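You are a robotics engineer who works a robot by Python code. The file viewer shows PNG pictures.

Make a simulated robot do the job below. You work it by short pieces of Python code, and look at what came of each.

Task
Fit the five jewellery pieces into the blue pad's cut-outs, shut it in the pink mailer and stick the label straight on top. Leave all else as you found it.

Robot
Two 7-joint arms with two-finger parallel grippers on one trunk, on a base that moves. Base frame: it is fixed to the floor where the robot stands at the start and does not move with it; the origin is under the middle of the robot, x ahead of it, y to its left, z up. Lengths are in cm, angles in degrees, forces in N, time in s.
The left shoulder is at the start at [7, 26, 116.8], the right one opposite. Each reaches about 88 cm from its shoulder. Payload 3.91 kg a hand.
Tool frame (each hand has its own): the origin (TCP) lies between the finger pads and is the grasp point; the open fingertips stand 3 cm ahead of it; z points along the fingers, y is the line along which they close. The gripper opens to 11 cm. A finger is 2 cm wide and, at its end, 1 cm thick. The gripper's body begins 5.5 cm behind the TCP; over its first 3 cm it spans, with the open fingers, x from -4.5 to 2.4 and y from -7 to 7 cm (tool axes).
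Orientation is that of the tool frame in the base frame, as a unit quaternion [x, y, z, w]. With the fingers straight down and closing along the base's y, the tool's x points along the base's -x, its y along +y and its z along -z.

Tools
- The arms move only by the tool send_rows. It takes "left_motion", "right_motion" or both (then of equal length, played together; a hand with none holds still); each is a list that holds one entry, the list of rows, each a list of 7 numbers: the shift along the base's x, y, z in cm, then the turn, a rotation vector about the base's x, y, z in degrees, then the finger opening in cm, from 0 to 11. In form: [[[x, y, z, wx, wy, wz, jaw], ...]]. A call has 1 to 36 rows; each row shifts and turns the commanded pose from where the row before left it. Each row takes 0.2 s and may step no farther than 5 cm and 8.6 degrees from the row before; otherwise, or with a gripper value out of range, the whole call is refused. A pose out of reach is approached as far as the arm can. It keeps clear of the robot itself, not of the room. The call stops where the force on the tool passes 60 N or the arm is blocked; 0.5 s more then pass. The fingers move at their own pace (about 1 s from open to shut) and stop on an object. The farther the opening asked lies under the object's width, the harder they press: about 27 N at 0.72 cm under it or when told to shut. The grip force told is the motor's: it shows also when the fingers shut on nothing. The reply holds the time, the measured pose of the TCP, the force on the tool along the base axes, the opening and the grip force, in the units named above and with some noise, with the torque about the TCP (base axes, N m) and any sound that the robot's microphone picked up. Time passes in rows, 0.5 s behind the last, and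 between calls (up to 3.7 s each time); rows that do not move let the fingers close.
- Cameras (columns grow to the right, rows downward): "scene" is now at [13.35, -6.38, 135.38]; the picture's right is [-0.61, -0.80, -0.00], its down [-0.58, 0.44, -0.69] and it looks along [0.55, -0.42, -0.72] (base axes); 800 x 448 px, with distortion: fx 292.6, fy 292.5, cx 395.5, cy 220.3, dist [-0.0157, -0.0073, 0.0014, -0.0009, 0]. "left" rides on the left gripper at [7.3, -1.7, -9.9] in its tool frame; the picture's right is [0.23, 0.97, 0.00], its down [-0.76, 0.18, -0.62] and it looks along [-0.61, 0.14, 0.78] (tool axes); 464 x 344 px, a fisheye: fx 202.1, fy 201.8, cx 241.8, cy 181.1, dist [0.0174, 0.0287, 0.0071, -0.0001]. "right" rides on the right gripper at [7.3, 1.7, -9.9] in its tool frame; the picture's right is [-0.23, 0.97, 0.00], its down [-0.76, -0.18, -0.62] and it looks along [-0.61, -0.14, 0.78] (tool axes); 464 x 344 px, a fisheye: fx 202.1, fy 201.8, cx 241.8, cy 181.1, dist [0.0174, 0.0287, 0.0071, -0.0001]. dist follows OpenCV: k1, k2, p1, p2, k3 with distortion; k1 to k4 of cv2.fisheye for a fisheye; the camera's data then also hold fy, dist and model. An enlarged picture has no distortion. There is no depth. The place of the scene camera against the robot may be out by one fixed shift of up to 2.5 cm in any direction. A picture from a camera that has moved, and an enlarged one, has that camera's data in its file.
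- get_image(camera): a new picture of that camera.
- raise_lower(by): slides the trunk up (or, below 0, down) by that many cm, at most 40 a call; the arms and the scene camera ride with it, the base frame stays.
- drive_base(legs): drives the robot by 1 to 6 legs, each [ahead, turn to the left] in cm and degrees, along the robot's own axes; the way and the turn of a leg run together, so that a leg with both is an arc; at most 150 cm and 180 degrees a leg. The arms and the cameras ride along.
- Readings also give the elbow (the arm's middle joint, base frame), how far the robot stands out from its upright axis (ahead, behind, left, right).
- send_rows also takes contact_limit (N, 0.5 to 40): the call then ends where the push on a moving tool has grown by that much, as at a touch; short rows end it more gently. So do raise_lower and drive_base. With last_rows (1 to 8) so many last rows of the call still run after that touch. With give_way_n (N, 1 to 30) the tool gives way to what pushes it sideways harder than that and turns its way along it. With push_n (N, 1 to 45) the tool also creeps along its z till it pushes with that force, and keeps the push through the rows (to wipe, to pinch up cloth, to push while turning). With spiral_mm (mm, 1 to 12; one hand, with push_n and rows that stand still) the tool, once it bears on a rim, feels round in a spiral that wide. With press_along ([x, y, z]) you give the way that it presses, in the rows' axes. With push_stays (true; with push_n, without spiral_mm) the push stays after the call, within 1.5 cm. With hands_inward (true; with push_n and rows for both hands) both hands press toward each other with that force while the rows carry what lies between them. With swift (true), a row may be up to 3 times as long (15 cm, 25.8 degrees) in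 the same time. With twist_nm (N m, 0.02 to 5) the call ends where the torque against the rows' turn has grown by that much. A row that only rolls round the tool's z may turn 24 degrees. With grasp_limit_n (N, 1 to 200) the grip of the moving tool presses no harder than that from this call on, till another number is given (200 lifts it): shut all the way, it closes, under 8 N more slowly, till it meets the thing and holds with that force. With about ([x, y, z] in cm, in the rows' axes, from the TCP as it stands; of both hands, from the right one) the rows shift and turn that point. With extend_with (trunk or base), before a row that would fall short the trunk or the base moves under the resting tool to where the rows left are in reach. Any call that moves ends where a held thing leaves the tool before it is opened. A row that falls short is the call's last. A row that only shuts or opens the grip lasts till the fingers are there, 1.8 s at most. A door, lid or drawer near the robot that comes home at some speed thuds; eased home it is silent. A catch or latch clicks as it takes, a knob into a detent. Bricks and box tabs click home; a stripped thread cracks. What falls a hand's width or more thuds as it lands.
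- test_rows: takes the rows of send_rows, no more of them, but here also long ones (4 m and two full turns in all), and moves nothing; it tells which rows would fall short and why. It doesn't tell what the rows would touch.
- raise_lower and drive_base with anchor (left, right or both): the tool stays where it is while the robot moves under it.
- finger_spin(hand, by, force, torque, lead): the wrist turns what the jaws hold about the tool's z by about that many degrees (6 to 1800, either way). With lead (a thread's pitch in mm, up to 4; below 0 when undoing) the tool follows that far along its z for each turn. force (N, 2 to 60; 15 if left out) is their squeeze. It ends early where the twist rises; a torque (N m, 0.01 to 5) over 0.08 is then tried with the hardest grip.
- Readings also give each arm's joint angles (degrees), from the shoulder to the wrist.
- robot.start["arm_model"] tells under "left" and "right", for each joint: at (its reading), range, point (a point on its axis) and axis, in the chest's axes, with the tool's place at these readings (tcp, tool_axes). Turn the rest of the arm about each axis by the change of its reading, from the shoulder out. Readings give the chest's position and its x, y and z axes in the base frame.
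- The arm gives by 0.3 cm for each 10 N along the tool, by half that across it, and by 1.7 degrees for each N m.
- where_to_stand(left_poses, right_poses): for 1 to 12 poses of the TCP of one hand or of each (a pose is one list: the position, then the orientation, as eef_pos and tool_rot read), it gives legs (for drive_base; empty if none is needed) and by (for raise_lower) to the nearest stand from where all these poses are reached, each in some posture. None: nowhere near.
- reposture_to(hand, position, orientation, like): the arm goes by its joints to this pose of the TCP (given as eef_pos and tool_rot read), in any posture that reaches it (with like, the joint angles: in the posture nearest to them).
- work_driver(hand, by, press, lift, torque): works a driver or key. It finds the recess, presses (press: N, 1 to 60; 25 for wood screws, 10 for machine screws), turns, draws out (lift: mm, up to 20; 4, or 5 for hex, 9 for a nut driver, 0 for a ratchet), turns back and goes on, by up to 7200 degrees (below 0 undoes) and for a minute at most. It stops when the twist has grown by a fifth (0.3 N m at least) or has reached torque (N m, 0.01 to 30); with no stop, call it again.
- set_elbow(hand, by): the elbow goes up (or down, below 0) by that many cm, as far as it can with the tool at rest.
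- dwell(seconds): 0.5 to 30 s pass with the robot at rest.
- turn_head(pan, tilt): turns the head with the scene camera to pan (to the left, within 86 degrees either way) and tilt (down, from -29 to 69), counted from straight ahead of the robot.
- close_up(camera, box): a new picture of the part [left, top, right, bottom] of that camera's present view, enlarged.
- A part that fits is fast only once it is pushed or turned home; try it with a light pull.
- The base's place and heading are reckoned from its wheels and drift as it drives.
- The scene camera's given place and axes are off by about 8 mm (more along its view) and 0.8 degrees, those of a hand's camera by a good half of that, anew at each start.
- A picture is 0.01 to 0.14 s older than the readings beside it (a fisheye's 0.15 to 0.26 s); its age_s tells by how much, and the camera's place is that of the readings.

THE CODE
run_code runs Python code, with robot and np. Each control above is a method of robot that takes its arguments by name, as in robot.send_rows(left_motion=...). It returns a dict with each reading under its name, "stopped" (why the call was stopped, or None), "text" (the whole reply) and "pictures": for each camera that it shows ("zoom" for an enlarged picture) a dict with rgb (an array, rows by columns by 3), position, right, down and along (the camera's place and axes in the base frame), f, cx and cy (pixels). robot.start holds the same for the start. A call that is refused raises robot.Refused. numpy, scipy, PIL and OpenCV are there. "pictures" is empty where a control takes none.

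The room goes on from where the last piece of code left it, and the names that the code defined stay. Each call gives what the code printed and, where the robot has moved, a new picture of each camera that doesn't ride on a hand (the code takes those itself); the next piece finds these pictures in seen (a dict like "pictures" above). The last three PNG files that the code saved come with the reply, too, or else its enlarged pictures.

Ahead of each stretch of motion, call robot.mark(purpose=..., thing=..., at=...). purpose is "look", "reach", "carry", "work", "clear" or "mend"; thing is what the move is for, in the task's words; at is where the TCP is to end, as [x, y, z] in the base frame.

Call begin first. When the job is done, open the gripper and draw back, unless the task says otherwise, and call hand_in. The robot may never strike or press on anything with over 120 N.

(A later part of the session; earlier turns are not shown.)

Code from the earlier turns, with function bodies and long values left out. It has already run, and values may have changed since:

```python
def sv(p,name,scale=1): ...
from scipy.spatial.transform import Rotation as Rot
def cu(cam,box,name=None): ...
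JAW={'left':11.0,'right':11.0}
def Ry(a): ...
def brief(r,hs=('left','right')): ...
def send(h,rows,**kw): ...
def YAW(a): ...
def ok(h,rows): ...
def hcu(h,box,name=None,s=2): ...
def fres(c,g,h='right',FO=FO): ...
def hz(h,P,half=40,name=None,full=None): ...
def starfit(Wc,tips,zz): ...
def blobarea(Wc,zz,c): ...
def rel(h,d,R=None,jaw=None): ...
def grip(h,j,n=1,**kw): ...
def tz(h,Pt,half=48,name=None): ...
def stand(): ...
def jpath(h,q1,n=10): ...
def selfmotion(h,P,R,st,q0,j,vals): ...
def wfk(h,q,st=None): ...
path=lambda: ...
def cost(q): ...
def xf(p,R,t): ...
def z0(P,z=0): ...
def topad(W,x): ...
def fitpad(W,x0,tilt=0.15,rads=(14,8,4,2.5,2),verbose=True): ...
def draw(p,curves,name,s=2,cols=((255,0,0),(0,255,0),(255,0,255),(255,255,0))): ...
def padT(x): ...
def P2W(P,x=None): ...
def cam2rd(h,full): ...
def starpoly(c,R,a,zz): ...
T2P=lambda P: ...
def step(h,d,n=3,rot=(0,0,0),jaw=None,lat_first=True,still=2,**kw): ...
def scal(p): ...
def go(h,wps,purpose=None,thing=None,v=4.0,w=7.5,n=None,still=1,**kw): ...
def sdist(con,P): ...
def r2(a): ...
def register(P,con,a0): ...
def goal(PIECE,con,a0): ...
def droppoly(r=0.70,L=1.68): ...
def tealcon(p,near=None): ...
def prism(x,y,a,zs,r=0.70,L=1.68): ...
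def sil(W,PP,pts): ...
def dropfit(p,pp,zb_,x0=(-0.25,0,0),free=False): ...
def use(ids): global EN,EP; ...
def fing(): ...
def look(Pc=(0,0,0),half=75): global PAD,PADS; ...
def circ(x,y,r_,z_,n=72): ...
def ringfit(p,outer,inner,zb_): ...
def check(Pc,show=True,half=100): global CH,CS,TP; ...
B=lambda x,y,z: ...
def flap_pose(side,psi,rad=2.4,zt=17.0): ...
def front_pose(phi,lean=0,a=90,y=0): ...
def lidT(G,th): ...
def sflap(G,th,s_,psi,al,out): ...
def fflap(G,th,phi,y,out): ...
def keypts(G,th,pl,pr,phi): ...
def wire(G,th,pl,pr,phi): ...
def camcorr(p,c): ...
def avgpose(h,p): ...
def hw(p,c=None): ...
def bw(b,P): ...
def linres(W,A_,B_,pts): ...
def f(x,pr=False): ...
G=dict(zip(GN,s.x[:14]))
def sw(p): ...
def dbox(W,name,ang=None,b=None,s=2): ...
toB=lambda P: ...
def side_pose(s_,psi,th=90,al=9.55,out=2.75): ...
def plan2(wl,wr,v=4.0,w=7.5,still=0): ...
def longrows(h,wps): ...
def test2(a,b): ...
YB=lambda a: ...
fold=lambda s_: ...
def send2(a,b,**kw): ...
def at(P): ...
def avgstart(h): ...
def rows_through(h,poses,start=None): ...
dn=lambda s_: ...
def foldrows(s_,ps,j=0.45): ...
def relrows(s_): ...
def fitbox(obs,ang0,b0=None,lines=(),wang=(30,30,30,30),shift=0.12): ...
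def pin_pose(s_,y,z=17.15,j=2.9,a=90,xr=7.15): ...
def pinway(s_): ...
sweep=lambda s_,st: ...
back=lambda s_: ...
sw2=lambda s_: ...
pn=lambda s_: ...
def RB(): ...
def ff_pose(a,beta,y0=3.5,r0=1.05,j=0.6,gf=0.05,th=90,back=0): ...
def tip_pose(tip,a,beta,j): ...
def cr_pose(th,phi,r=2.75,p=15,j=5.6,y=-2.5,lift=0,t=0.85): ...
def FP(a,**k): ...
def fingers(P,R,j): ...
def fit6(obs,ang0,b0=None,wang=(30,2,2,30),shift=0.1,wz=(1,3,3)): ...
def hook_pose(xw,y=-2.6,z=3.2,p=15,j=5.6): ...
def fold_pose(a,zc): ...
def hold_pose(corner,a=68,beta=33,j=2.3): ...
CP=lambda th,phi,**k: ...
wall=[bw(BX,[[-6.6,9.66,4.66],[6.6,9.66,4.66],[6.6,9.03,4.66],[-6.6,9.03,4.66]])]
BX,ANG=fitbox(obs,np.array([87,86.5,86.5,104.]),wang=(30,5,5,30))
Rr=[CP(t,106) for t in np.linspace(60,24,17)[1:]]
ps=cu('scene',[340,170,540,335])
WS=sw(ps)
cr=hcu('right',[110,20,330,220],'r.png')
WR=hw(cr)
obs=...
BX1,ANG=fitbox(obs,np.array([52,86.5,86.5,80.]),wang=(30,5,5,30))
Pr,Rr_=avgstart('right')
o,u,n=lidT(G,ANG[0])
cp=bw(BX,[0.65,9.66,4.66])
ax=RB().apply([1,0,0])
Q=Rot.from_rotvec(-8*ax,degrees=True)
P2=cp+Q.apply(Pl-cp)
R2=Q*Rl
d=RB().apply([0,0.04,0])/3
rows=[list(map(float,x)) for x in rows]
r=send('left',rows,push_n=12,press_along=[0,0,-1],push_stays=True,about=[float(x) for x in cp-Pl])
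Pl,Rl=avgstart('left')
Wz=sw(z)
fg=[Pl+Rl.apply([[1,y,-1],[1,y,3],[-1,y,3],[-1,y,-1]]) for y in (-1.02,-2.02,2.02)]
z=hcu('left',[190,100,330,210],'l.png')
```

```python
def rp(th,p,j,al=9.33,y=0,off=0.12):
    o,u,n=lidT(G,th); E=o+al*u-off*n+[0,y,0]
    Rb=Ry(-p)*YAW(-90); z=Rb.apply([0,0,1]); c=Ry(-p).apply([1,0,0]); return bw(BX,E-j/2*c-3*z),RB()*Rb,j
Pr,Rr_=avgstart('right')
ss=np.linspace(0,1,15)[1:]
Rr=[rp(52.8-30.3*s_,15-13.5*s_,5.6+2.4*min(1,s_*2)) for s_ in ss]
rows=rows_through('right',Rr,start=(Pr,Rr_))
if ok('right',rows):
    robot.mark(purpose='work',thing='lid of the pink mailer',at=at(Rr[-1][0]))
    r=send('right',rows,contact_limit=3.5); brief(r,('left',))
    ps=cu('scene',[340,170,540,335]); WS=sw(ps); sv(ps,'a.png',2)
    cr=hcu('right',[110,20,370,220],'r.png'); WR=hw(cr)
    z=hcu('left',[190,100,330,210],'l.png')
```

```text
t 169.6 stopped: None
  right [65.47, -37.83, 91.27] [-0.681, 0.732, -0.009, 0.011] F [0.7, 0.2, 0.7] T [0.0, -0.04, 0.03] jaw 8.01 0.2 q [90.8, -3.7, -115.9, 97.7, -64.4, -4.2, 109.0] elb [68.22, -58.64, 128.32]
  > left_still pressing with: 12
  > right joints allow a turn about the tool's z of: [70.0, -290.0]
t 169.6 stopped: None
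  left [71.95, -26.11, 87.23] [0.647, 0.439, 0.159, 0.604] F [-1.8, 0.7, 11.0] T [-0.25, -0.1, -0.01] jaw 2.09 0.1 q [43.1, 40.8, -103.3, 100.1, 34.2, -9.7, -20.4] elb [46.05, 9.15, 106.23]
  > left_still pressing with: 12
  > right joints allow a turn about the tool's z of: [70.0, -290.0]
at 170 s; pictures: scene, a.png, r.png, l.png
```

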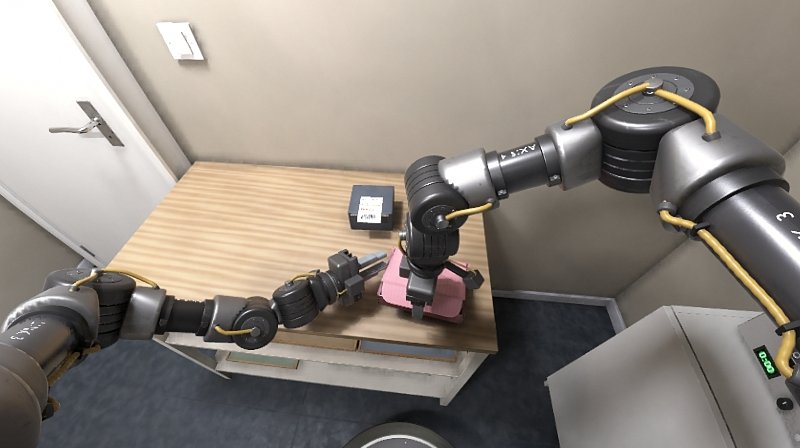

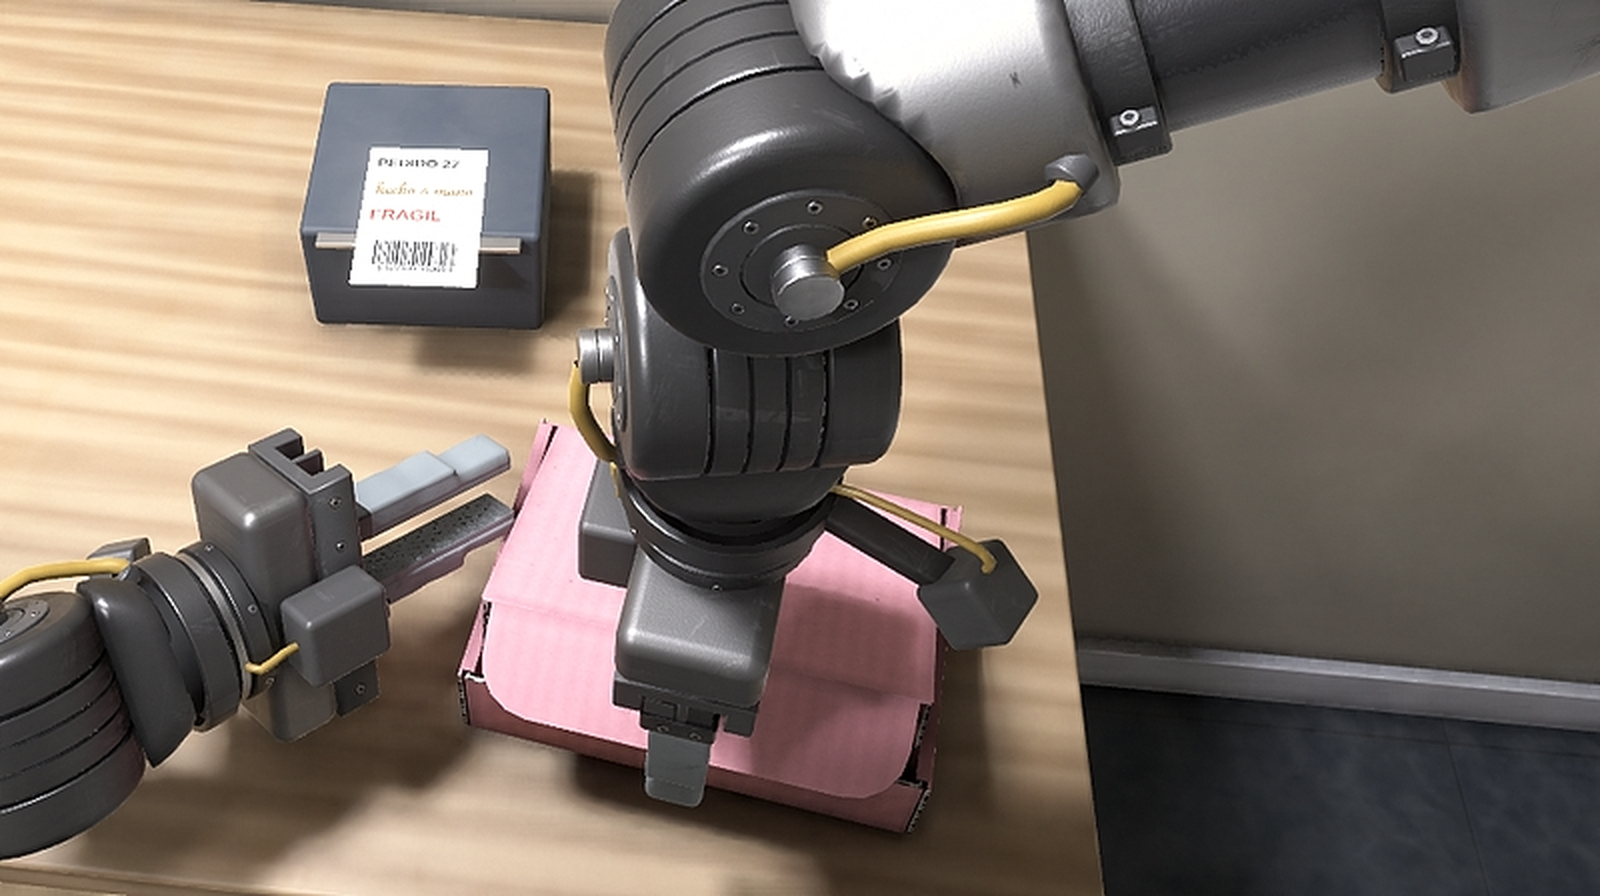

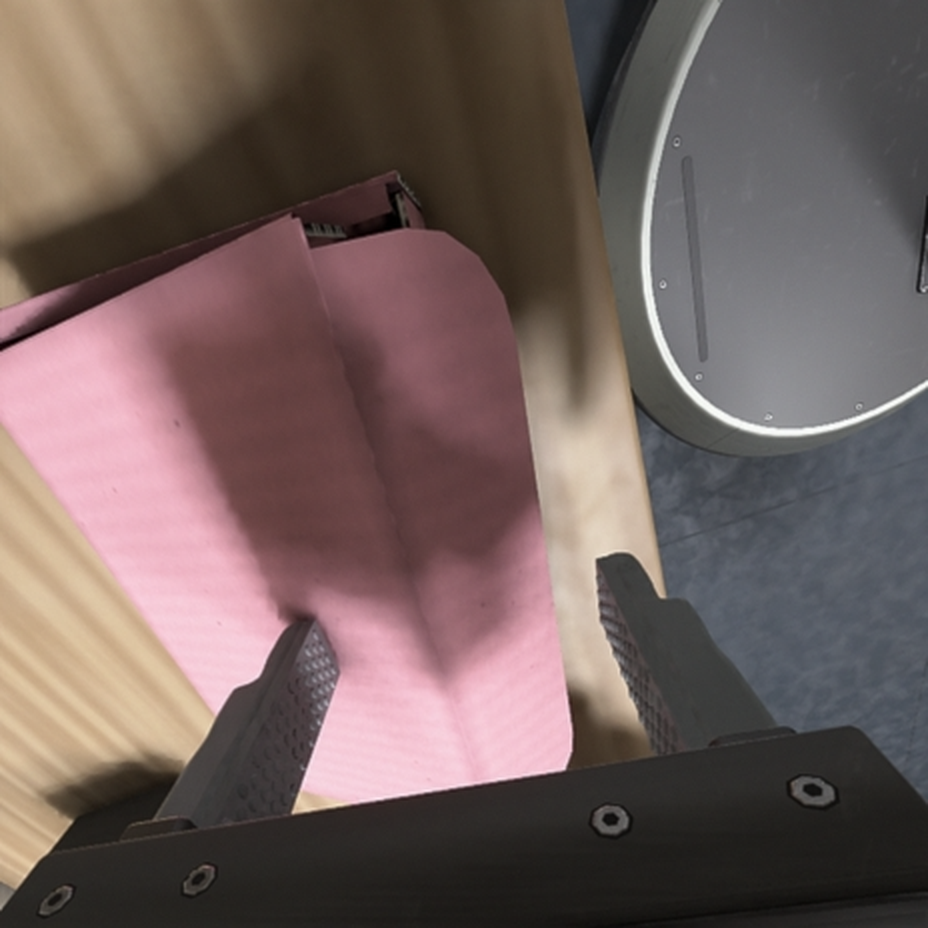

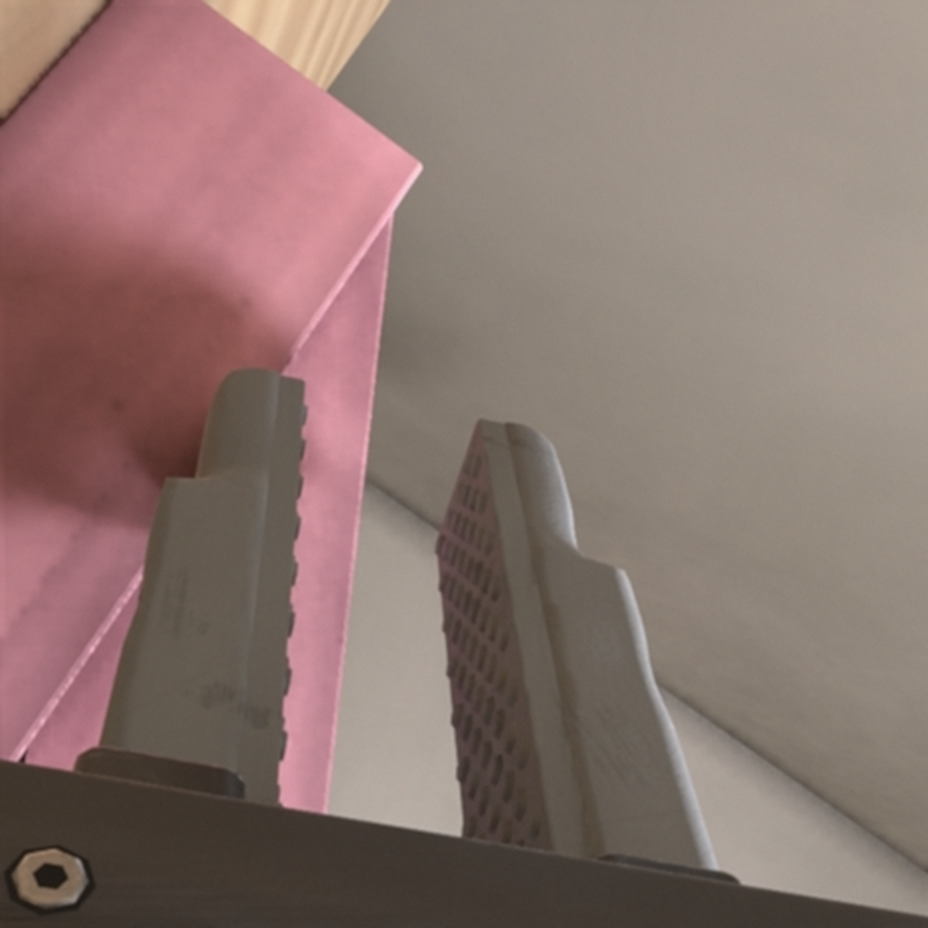

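```python
obs=[(WR,{'FRt':(397,170),'lidR':(294,214),('FRt','BRt'):[(200,236),(20,303)],('ffL','ffR'):[(518,350),(543,530),(571,715)],('lidL','lidR'):[(330,315),(380,470),(440,660)]}),
(WS,{'FLt':(456,670),'FLb':(462,723),'FRt':(932,789),'FRb':(910,835),'BLt':(541,418),'BRt':(964,508),'lidL':(484,596),'lidR':(933,703),('ffL','ffR'):[(580,734),(800,787)]})]
BX,ANG=fitbox(obs,np.array([22.5,87,87,58.]),wang=(30,5,5,30))
Pr,Rr_=avgstart('right'); o,u,n=lidT(G,ANG[0])
for nm,y in (('front',4.0),('rear',-4.0)):
    E=toB(Pr+Rr_.apply([0,y,3])); print(nm,E,'along',(E-o)@u,'inward',(E-o)@n)
print('crease',fflap(G,ANG[0],0,0,0),'ff tip',fflap(G,ANG[0],ANG[3],0,4.25))
z=cu('scene',[365,255,415,305]); sv(z,'a.png',1); z=cu('scene',[440,270,490,330]); sv(z,'b.png',1); z=hcu('right',[170,50,250,100],'r.png')
```

```text
{'FRt': [-2.6, -0.2], 'lidR': [1.2, 1.0]}
('FRt', 'BRt') [-0.1   1.97]
('ffL', 'ffR') [ 0.17  0.49 -0.31]
('lidL', 'lidR') [-0.49 -0.13  0.94]
{'FLt': [1.3, 2.7], 'FLb': [0.8, 0.0], 'FRt': [-1.1, 0.7], 'FRb': [0.0, -0.3], 'BLt': [0.4, 0.7], 'BRt': [-1.5, 0.7], 'lidL': [-0.2, -0.0], 'lidR': [-0.3, -0.8]}
('ffL', 'ffR') [-1.17 -0.51]
box [ 71.51 -38.18  -4.22] ang [23.   87.   87.   62.26] cam [-0.   -0.   -0.01  0.    0.   -0.08]
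front [-9.93 -0.02  8.13] along 16.517842363851514 inward 3.1986437624898265
rear [-1.94  0.    8.37] along 9.249059256552345 inward -0.1426574014022346
crease [-5.49  0.    9.72] ff tip [-8.78  0.    7.03]
at 170 s; pictures: a.png, b.png, r.png
```

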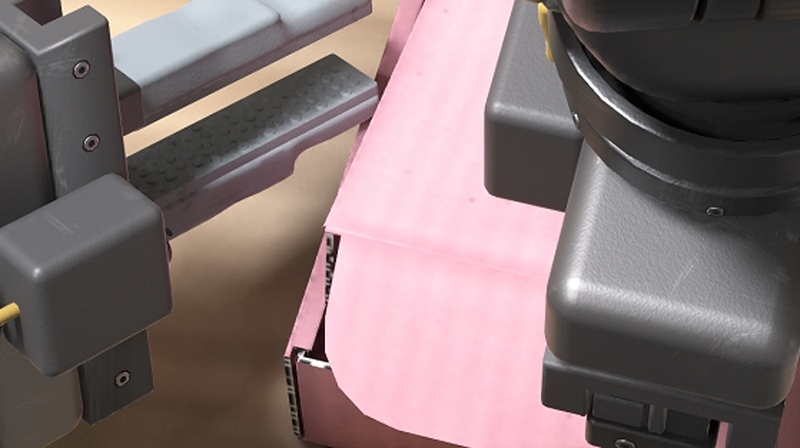

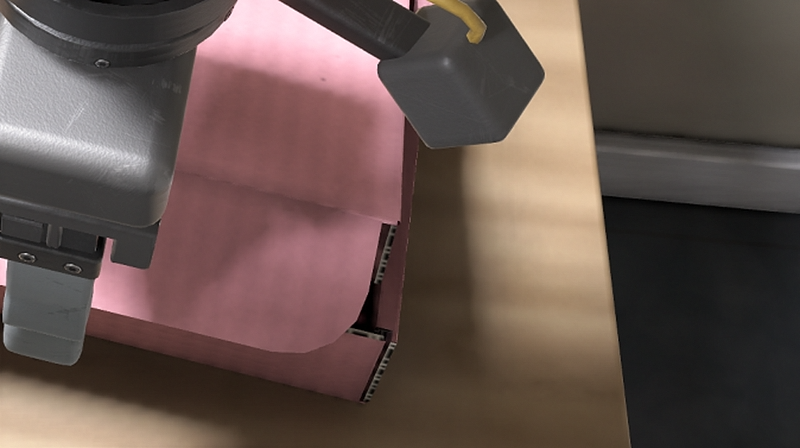

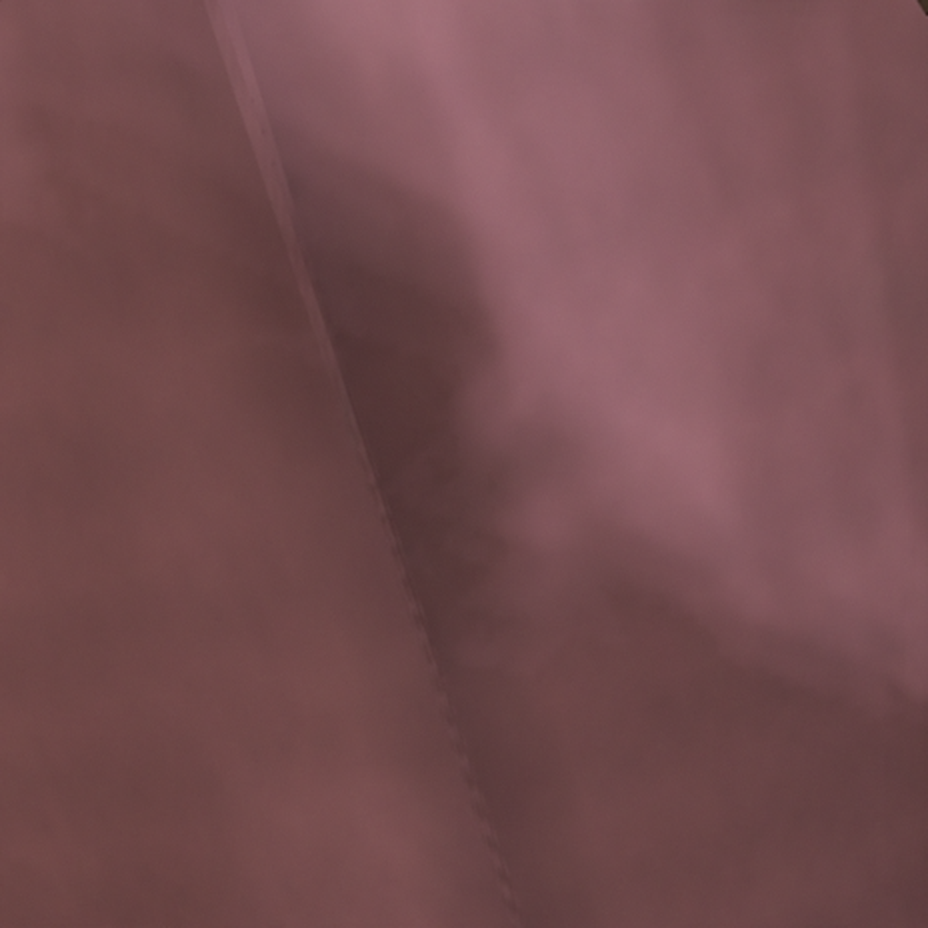

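```python
def cradle(th,phi,r=2.7,al=9.25,y=0):
    o,u,n=lidT(G,th); Er=o+al*u-0.13*n; e=np.radians(phi-th); Ef=fflap(G,th,phi,0,r)+0.1*np.array([-np.sin(e),0,np.cos(e)])
    d=Er-Ef; return float(np.degrees(np.arctan2(d[2],d[0]))),float(np.linalg.norm(d))
seq=[(22.9,2.2,7.3),(22.8,3.0,6.6),(22.7,3.6,6.05)]+[(t,*cradle(t,f)) for t,f in ((22.6,63),(22.3,75),(21.9,84),(21.5,92),(21.1,99.5),(20.8,106.5))]
print(np.round(seq,2))
Rr=[rp(t,p,j,al=9.25,off=0.13) for t,p,j in seq]
rows=rows_through('right',Rr,start=(Pr,Rr_)); rows+=[[0.]*6+[rows[-1][6]]]
if ok('right',rows):
    robot.mark(purpose='work',thing='front flap of the pink mailer',at=at(Rr[-1][0]))
    r=send('right',rows,contact_limit=8); brief(r,('left',))
    ps=cu('scene',[340,170,540,335]); WS=sw(ps); sv(ps,'a.png',2)
    cr=hcu('right',[170,20,330,180],'r.png'); WR=hw(cr)
    z=cu('scene',[368,275,413,312]); Wz=sw(z); sv(z,'l.png',2)
```

```text
[[22.9   2.2   7.3 ]
 [22.8   3.    6.6 ]
 [22.7   3.6   6.05]
 [22.6   3.38  5.69]
 [22.3   8.27  5.33]
 [21.9  11.98  5.03]
 [21.5  15.18  4.74]
 [21.1  18.07  4.45]
 [20.8  20.52  4.16]]
t 171.8 stopped: None
  right [66.29, -37.76, 90.22] [-0.668, 0.723, -0.127, 0.118] F [-3.0, 0.7, 1.9] T [0.05, 0.11, 0.03] jaw 4.23 1.2 q [90.8, -10.8, -122.1, 102.6, -68.9, -23.0, 123.0] elb [66.91, -54.33, 127.92]
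  > left_still pressing with: 12
  > right joints allow a turn about the tool's z of: [50.0, -300.0]
t 171.8 stopped: None
  left [71.94, -26.11, 87.2] [0.646, 0.438, 0.159, 0.604] F [-1.5, 0.2, 12.9] T [-0.35, -0.11, 0.0] jaw 2.04 0.0 q [43.0, 40.7, -103.2, 99.7, 34.4, -9.5, -20.3] elb [45.66, 8.98, 106.16]
  > left_still pressing with: 12
  > right joints allow a turn about the tool's z of: [50.0, -300.0]
at 172 s; pictures: scene, a.png, r.png, l.png
```

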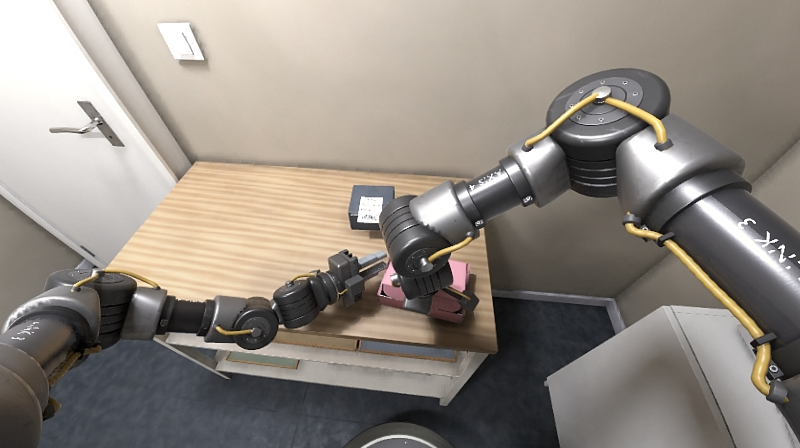

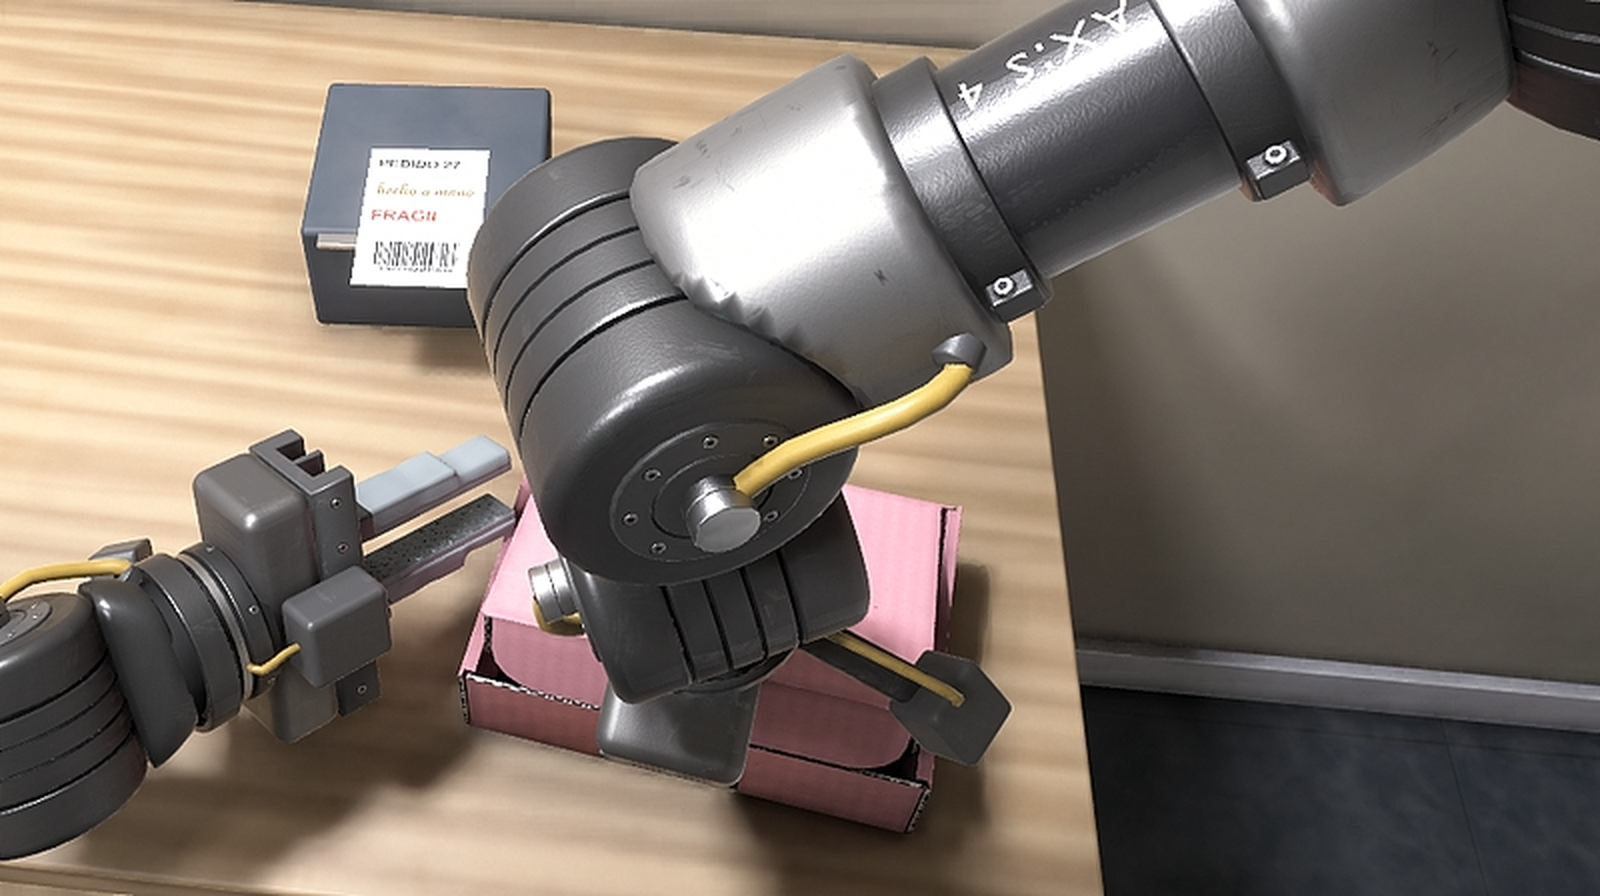

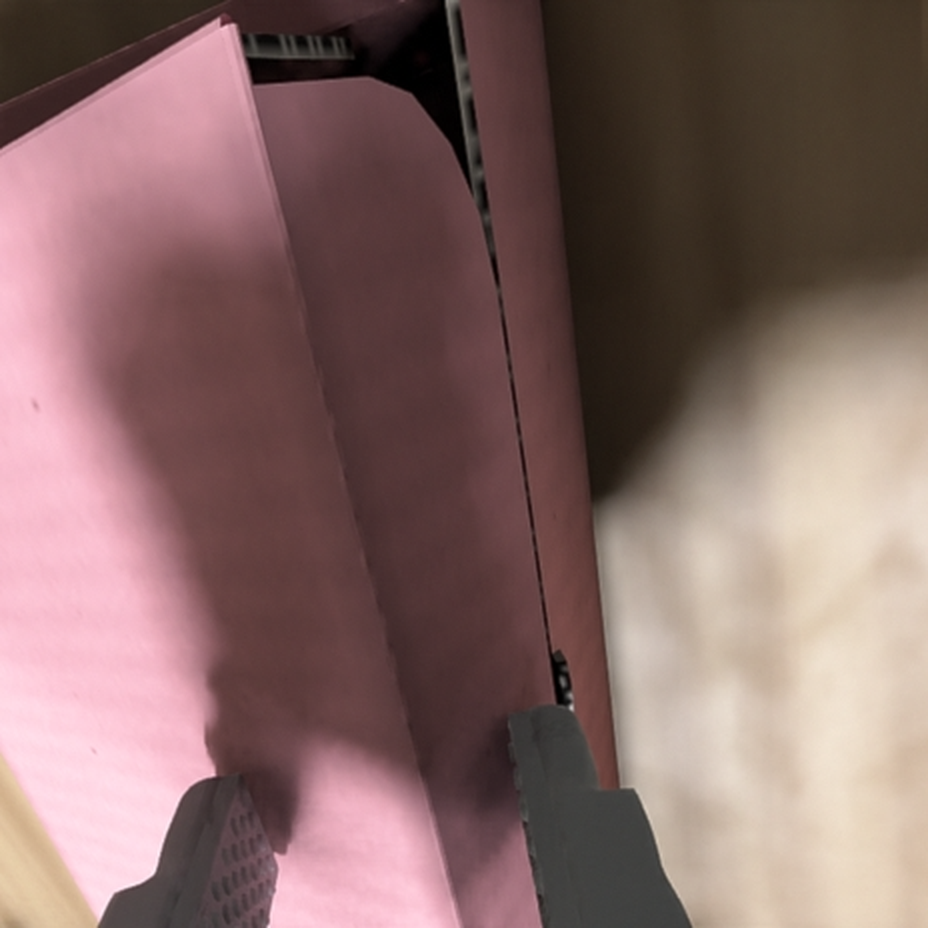

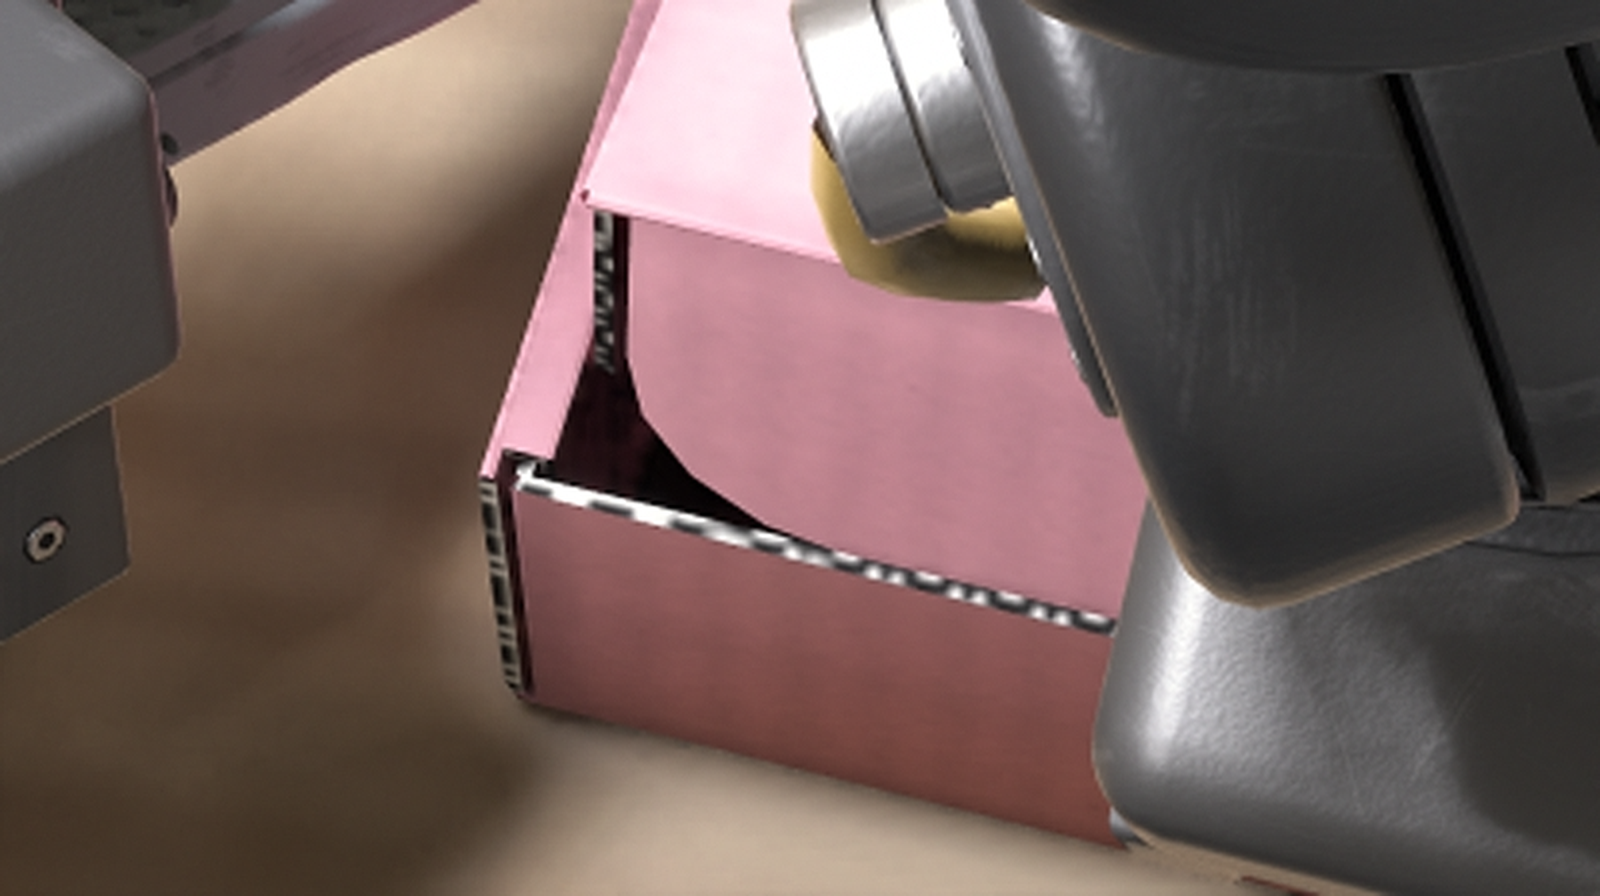

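```python
obs=[(WR,{'lidR':(226,18),('ffL','ffR'):[(497,290),(521,470),(546,645)],('lidL','lidR'):[(282,240),(346,490),(405,720)],('FRt','FLt'):[(461,10),(500,280),(550,640)],('FRb','FLb'):[(543,20),(598,560)]}),
(Wz,{'FLt':(481,480),'FLb':(512,690),'lidL':(587,197),('FRt','FLt'):[(600,511),(1100,633)],('ffL','ffR'):[(850,555),(1100,616)],('lidL','lidR'):[(640,211),(820,252)]}),
(WS,{'FRt':(932,789),'FRb':(910,835),'BRt':(964,508)})]
BX1,ANG=fitbox(obs,np.array([20,87,87,102.]),wang=(30,5,5,30))
Pr,Rr_=avgstart('right'); o,u,n=lidT(G,ANG[0])
for nm,y in (('front',2.115),('rear',-2.115)):
    E=toB(Pr+Rr_.apply([0,y,3])); print(nm,E,'along',(E-o)@u,'inward',(E-o)@n)
print('crease',fflap(G,ANG[0],0,0,0),'ff tip',fflap(G,ANG[0],ANG[3],0,4.25),'err',Pr-Rr[-1][0],'cam',toB(WR['position']) if 'position' in WR else WR.keys())
z=cu('scene',[430,285,475,328]); sv(z,'a.png',2); z=hcu('right',[225,5,275,70],'r.png')
```

```text
{'lidR': [-1.0, 0.1]}
('ffL', 'ffR') [-1.74 -0.65 -0.42]
('lidL', 'lidR') [-0.18  0.31  0.7 ]
('FRt', 'FLt') [-0.37  0.08 -0.31]
('FRb', 'FLb') [-3.24 -2.22]
{'FLt': [0.8, -0.6], 'FLb': [-3.6, 1.0], 'lidL': [0.5, 0.2]}
('FRt', 'FLt') [1.63 1.08]
('ffL', 'ffR') [0.73 0.97]
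('lidL', 'lidR') [-0.55  0.41]
{'FRt': [-0.5, 0.3], 'FRb': [0.6, -0.8], 'BRt': [-0.8, 0.8]}
box [ 71.57 -38.21  -4.33] ang [19.33 87.   87.   98.89] cam [-0.05 -0.05  0.07  0.06  0.    0.04 -0.01  0.05 -0.03]
front [-6.19  0.11  6.62] along 12.659267574356413 inward 2.3229386299092476
rear [-2.22  0.08  8.07] along 9.389783552995505 inward -0.3608543865933857
crease [-5.79  0.    8.94] ff tip [-6.56  0.    4.76] err [-0.15  0.11  0.05] cam [-10.55  -6.95  18.59]
at 172 s; pictures: a.png, r.png
```

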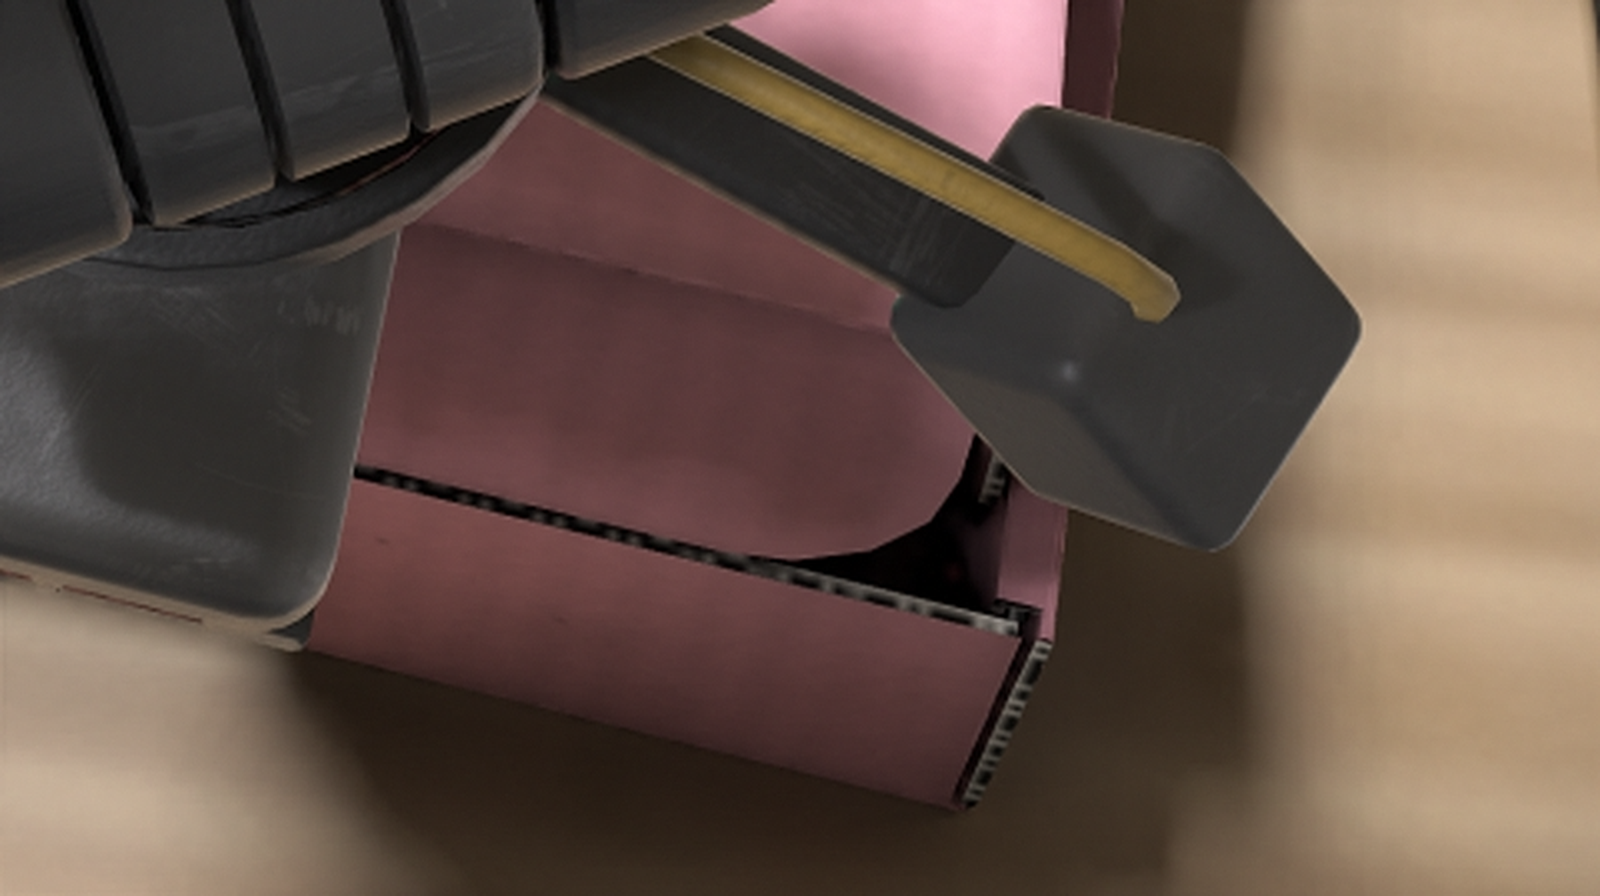

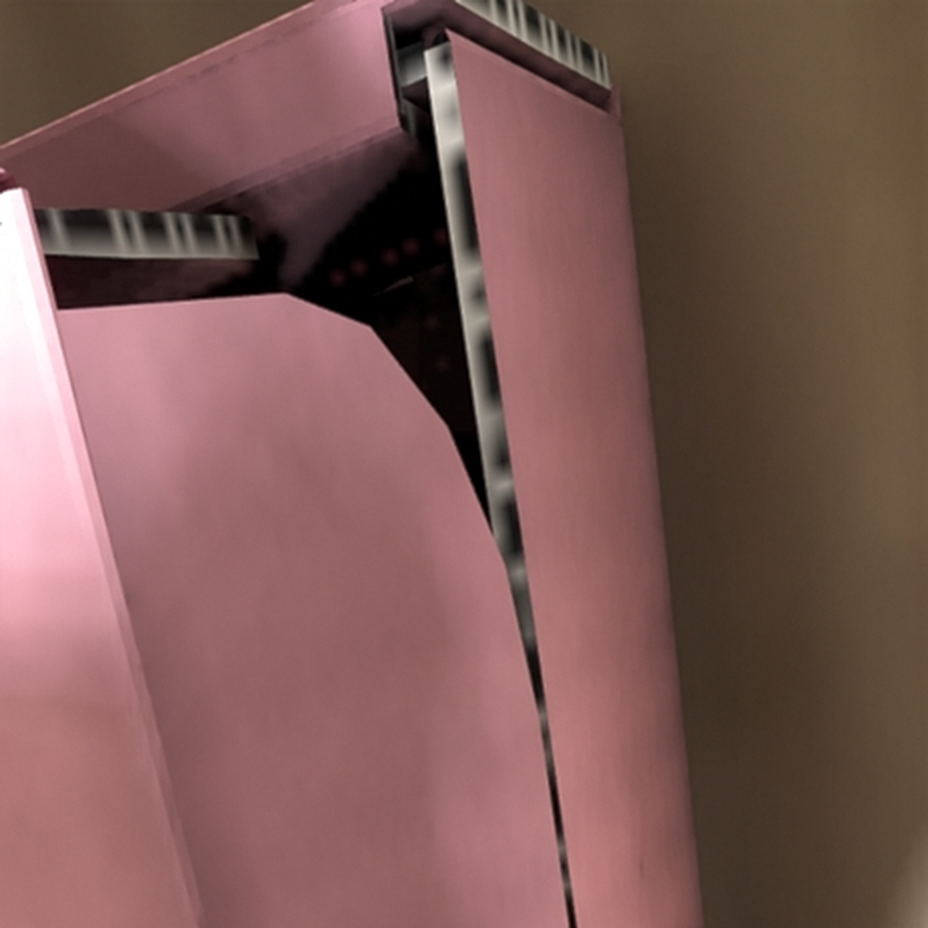

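```python
BX=(BX+BX1)/2
E0=np.array([-6.19,0,6.62]); pts=[E0+[0.15,0,0.04],E0+[0.28,0,0.05],E0+[0.29,0,0.0]]
rad=np.hypot(pts[-1][0]-6.52,pts[-1][2]-4.62); a0=np.arctan2(pts[-1][2]-4.62,6.52-pts[-1][0])
pts+=[np.array([6.52-rad*np.cos(a0-np.radians(d)),0,4.62+rad*np.sin(a0-np.radians(d))]) for d in (0.9,2,3.2,4.4,5.5)]
D=RB().apply(np.diff([E0]+pts,axis=0)); rows=[[*map(float,d),0,0,0,JAW['right']] for d in D]
robot.mark(purpose='work',thing='front flap of the pink mailer',at=at(Pr+D.sum(0)))
r=send('right',rows,contact_limit=5); brief(r,('left',))
cr=hcu('right',[170,20,330,180],'r.png'); WR=hw(cr)
z=cu('scene',[368,275,413,312]); Wz=sw(z); sv(z,'l.png',1)
z=cu('scene',[430,285,475,328]); sv(z,'a.png',1)
```

```text
t 173.8 stopped: None
  right [66.49, -37.77, 88.84] [-0.669, 0.723, -0.129, 0.119] F [-2.8, 1.2, 1.8] T [0.02, -0.02, 0.03] jaw 4.21 0.6 q [89.2, -10.8, -123.0, 101.0, -68.1, -24.1, 121.6] elb [67.05, -54.27, 126.97]
  > left_still pressing with: 12
  > right joints allow a turn about the tool's z of: [50.0, -300.0]
t 173.8 stopped: None
  left [71.95, -26.11, 87.2] [0.647, 0.438, 0.158, 0.604] F [0.3, 0.4, 12.5] T [-0.33, -0.12, 0.0] jaw 2.04 0.1 q [43.0, 40.7, -103.2, 99.7, 34.4, -9.5, -20.3] elb [45.66, 8.98, 106.16]
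  > left_still pressing with: 12
  > right joints allow a turn about the tool's z of: [50.0, -300.0]
at 174 s; pictures: scene, r.png, l.png, a.png
```

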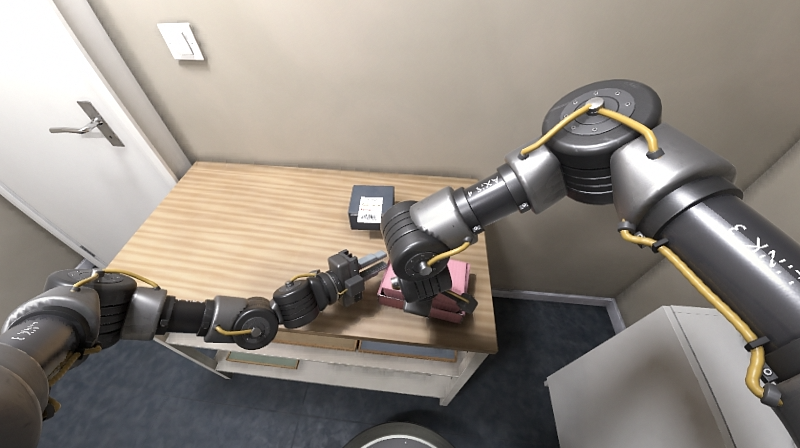

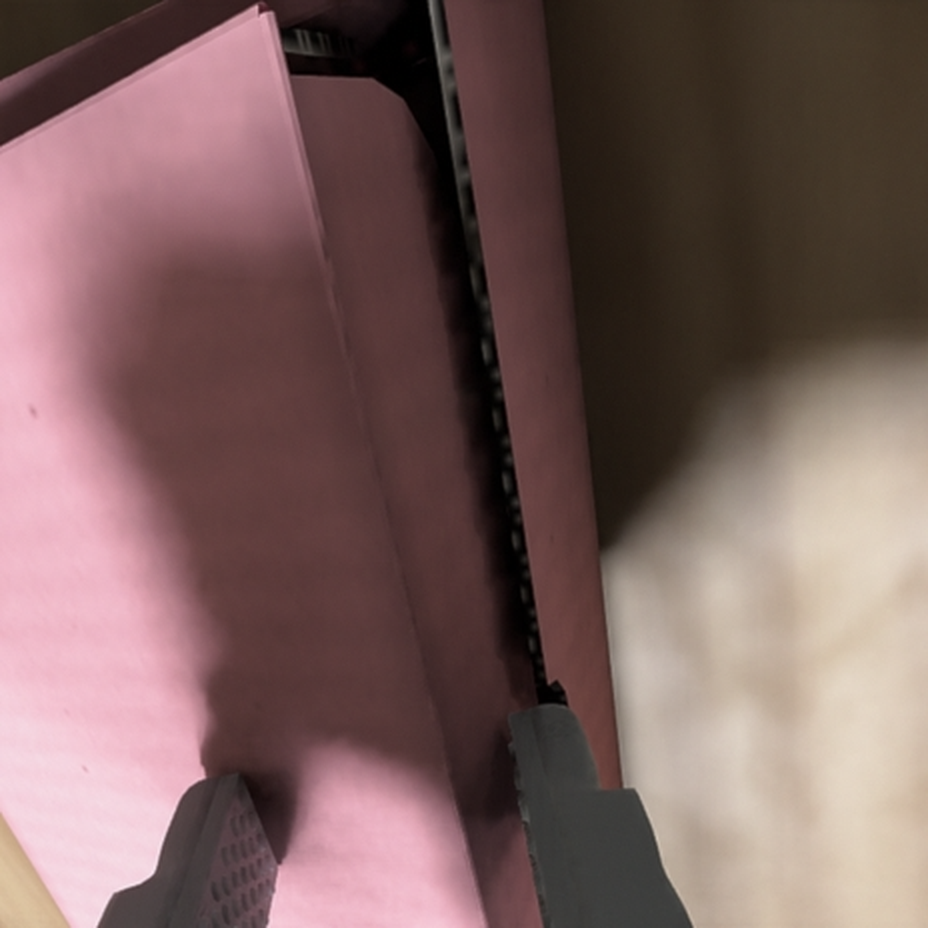

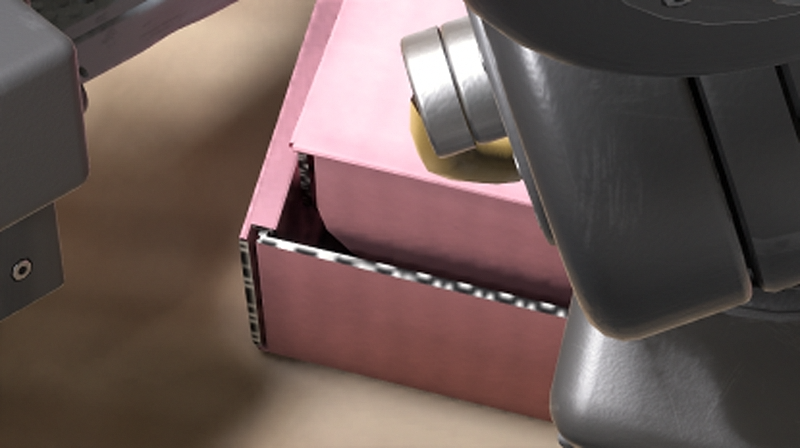

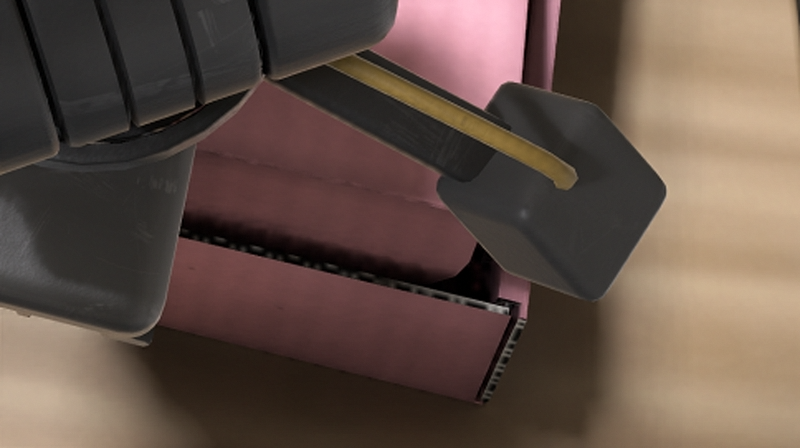

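```python
Pr,Rr_=avgstart('right'); E=toB(Pr+Rr_.apply([0,-2.1,3])); print('rear',E,'front',toB(Pr+Rr_.apply([0,2.1,3])))
al=float(np.hypot(E[0]-6.52,E[2]-4.62)); t0=float(np.degrees(np.arctan2(E[2]-4.62,6.52-E[0]))-0.8); print(al,t0)
seq=[(t0-0.4,18.5,4.6),(t0-1.2,16.3,5.0),(t0-2.8,14,5.0),(t0-4.8,11.5,5.0),(t0-6.8,9,5.0),(4.6,6.5,5.0),(2.8,4.5,5.0),(1.4,3,5.0),(0.3,2,5.0),(-0.6,2,5.0),(-1.4,2,5.0),(-2.2,2,5.0),(-3.0,2,5.0),(-3.8,2,5.0)]
Rr=[rp(t,p,j,al=al,off=0.13) for t,p,j in seq]
for P,R,j in Rr[:6]: print(toB(P+R.apply([0,j/2,3])).round(2))
rows=rows_through('right',Rr,start=(Pr,Rr_))
robot.mark(purpose='work',thing='lid of the pink mailer',at=at(Rr[8][0]))
r=send('right',rows,contact_limit=10); brief(r,('left',))
Pr,Rr_=avgstart('right'); print('rear',toB(Pr+Rr_.apply([0,-2.5,3])))
cr=hcu('right',[150,10,330,180],'r.png'); WR=hw(cr)
ps=cu('scene',[340,170,540,335]); WS=sw(ps); sv(ps,'a.png',2)
z=hcu('left',[190,100,330,210],'l.png')
```

```text
rear [-2.07  0.04  6.74] front [-6.01  0.05  5.28]
8.847564385332776 13.031971000095847
[-6.45 -0.    5.22]
[-6.91 -0.    5.16]
[-7.02  0.    5.11]
[-7.12  0.    5.02]
[-7.2  -0.    4.93]
[-7.26 -0.    4.89]
t 177.4 stopped: stopped in row 14 (right hand): the force on the tool changed by as much as was asked; the commanded pose now lies on the row's line, as far along as the tool got
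  right [66.67, -37.95, 87.48] [-0.68, 0.733, -0.016, 0.011] F [-0.7, -0.1, 3.0] T [0.02, -0.05, 0.03] jaw 4.98 0.1 q [87.0, -5.0, -119.8, 91.3, -61.4, -5.6, 104.7] elb [67.89, -57.95, 125.63]
  > left_still pressing with: 12
  > right joints allow a turn about the tool's z of: [70.0, -290.0]
  > stopped in row 14 (right hand): the force on the tool changed by as much as was asked; the commanded pose now lies on the row's line, as far along as the tool got
t 177.4 stopped: stopped in row 14 (right hand): the force on the tool changed by as much as was asked; the commanded pose now lies on the row's line, as far along as the tool got
  left [71.96, -26.1, 87.22] [0.646, 0.439, 0.159, 0.604] F [0.0, -0.4, 11.4] T [-0.34, -0.11, 0.01] jaw 2.04 0.0 q [42.9, 40.6, -103.2, 99.6, 34.3, -9.4, -20.3] elb [45.81, 9.28, 106.42]
  > left_still pressing with: 12
  > right joints allow a turn about the tool's z of: [70.0, -290.0]
  > stopped in row 14 (right hand): the force on the tool changed by as much as was asked; the commanded pose now lies on the row's line, as far along as the tool got
rear [-2.21 -0.09  4.65]
at 177 s; pictures: scene, r.png, a.png, l.png
```

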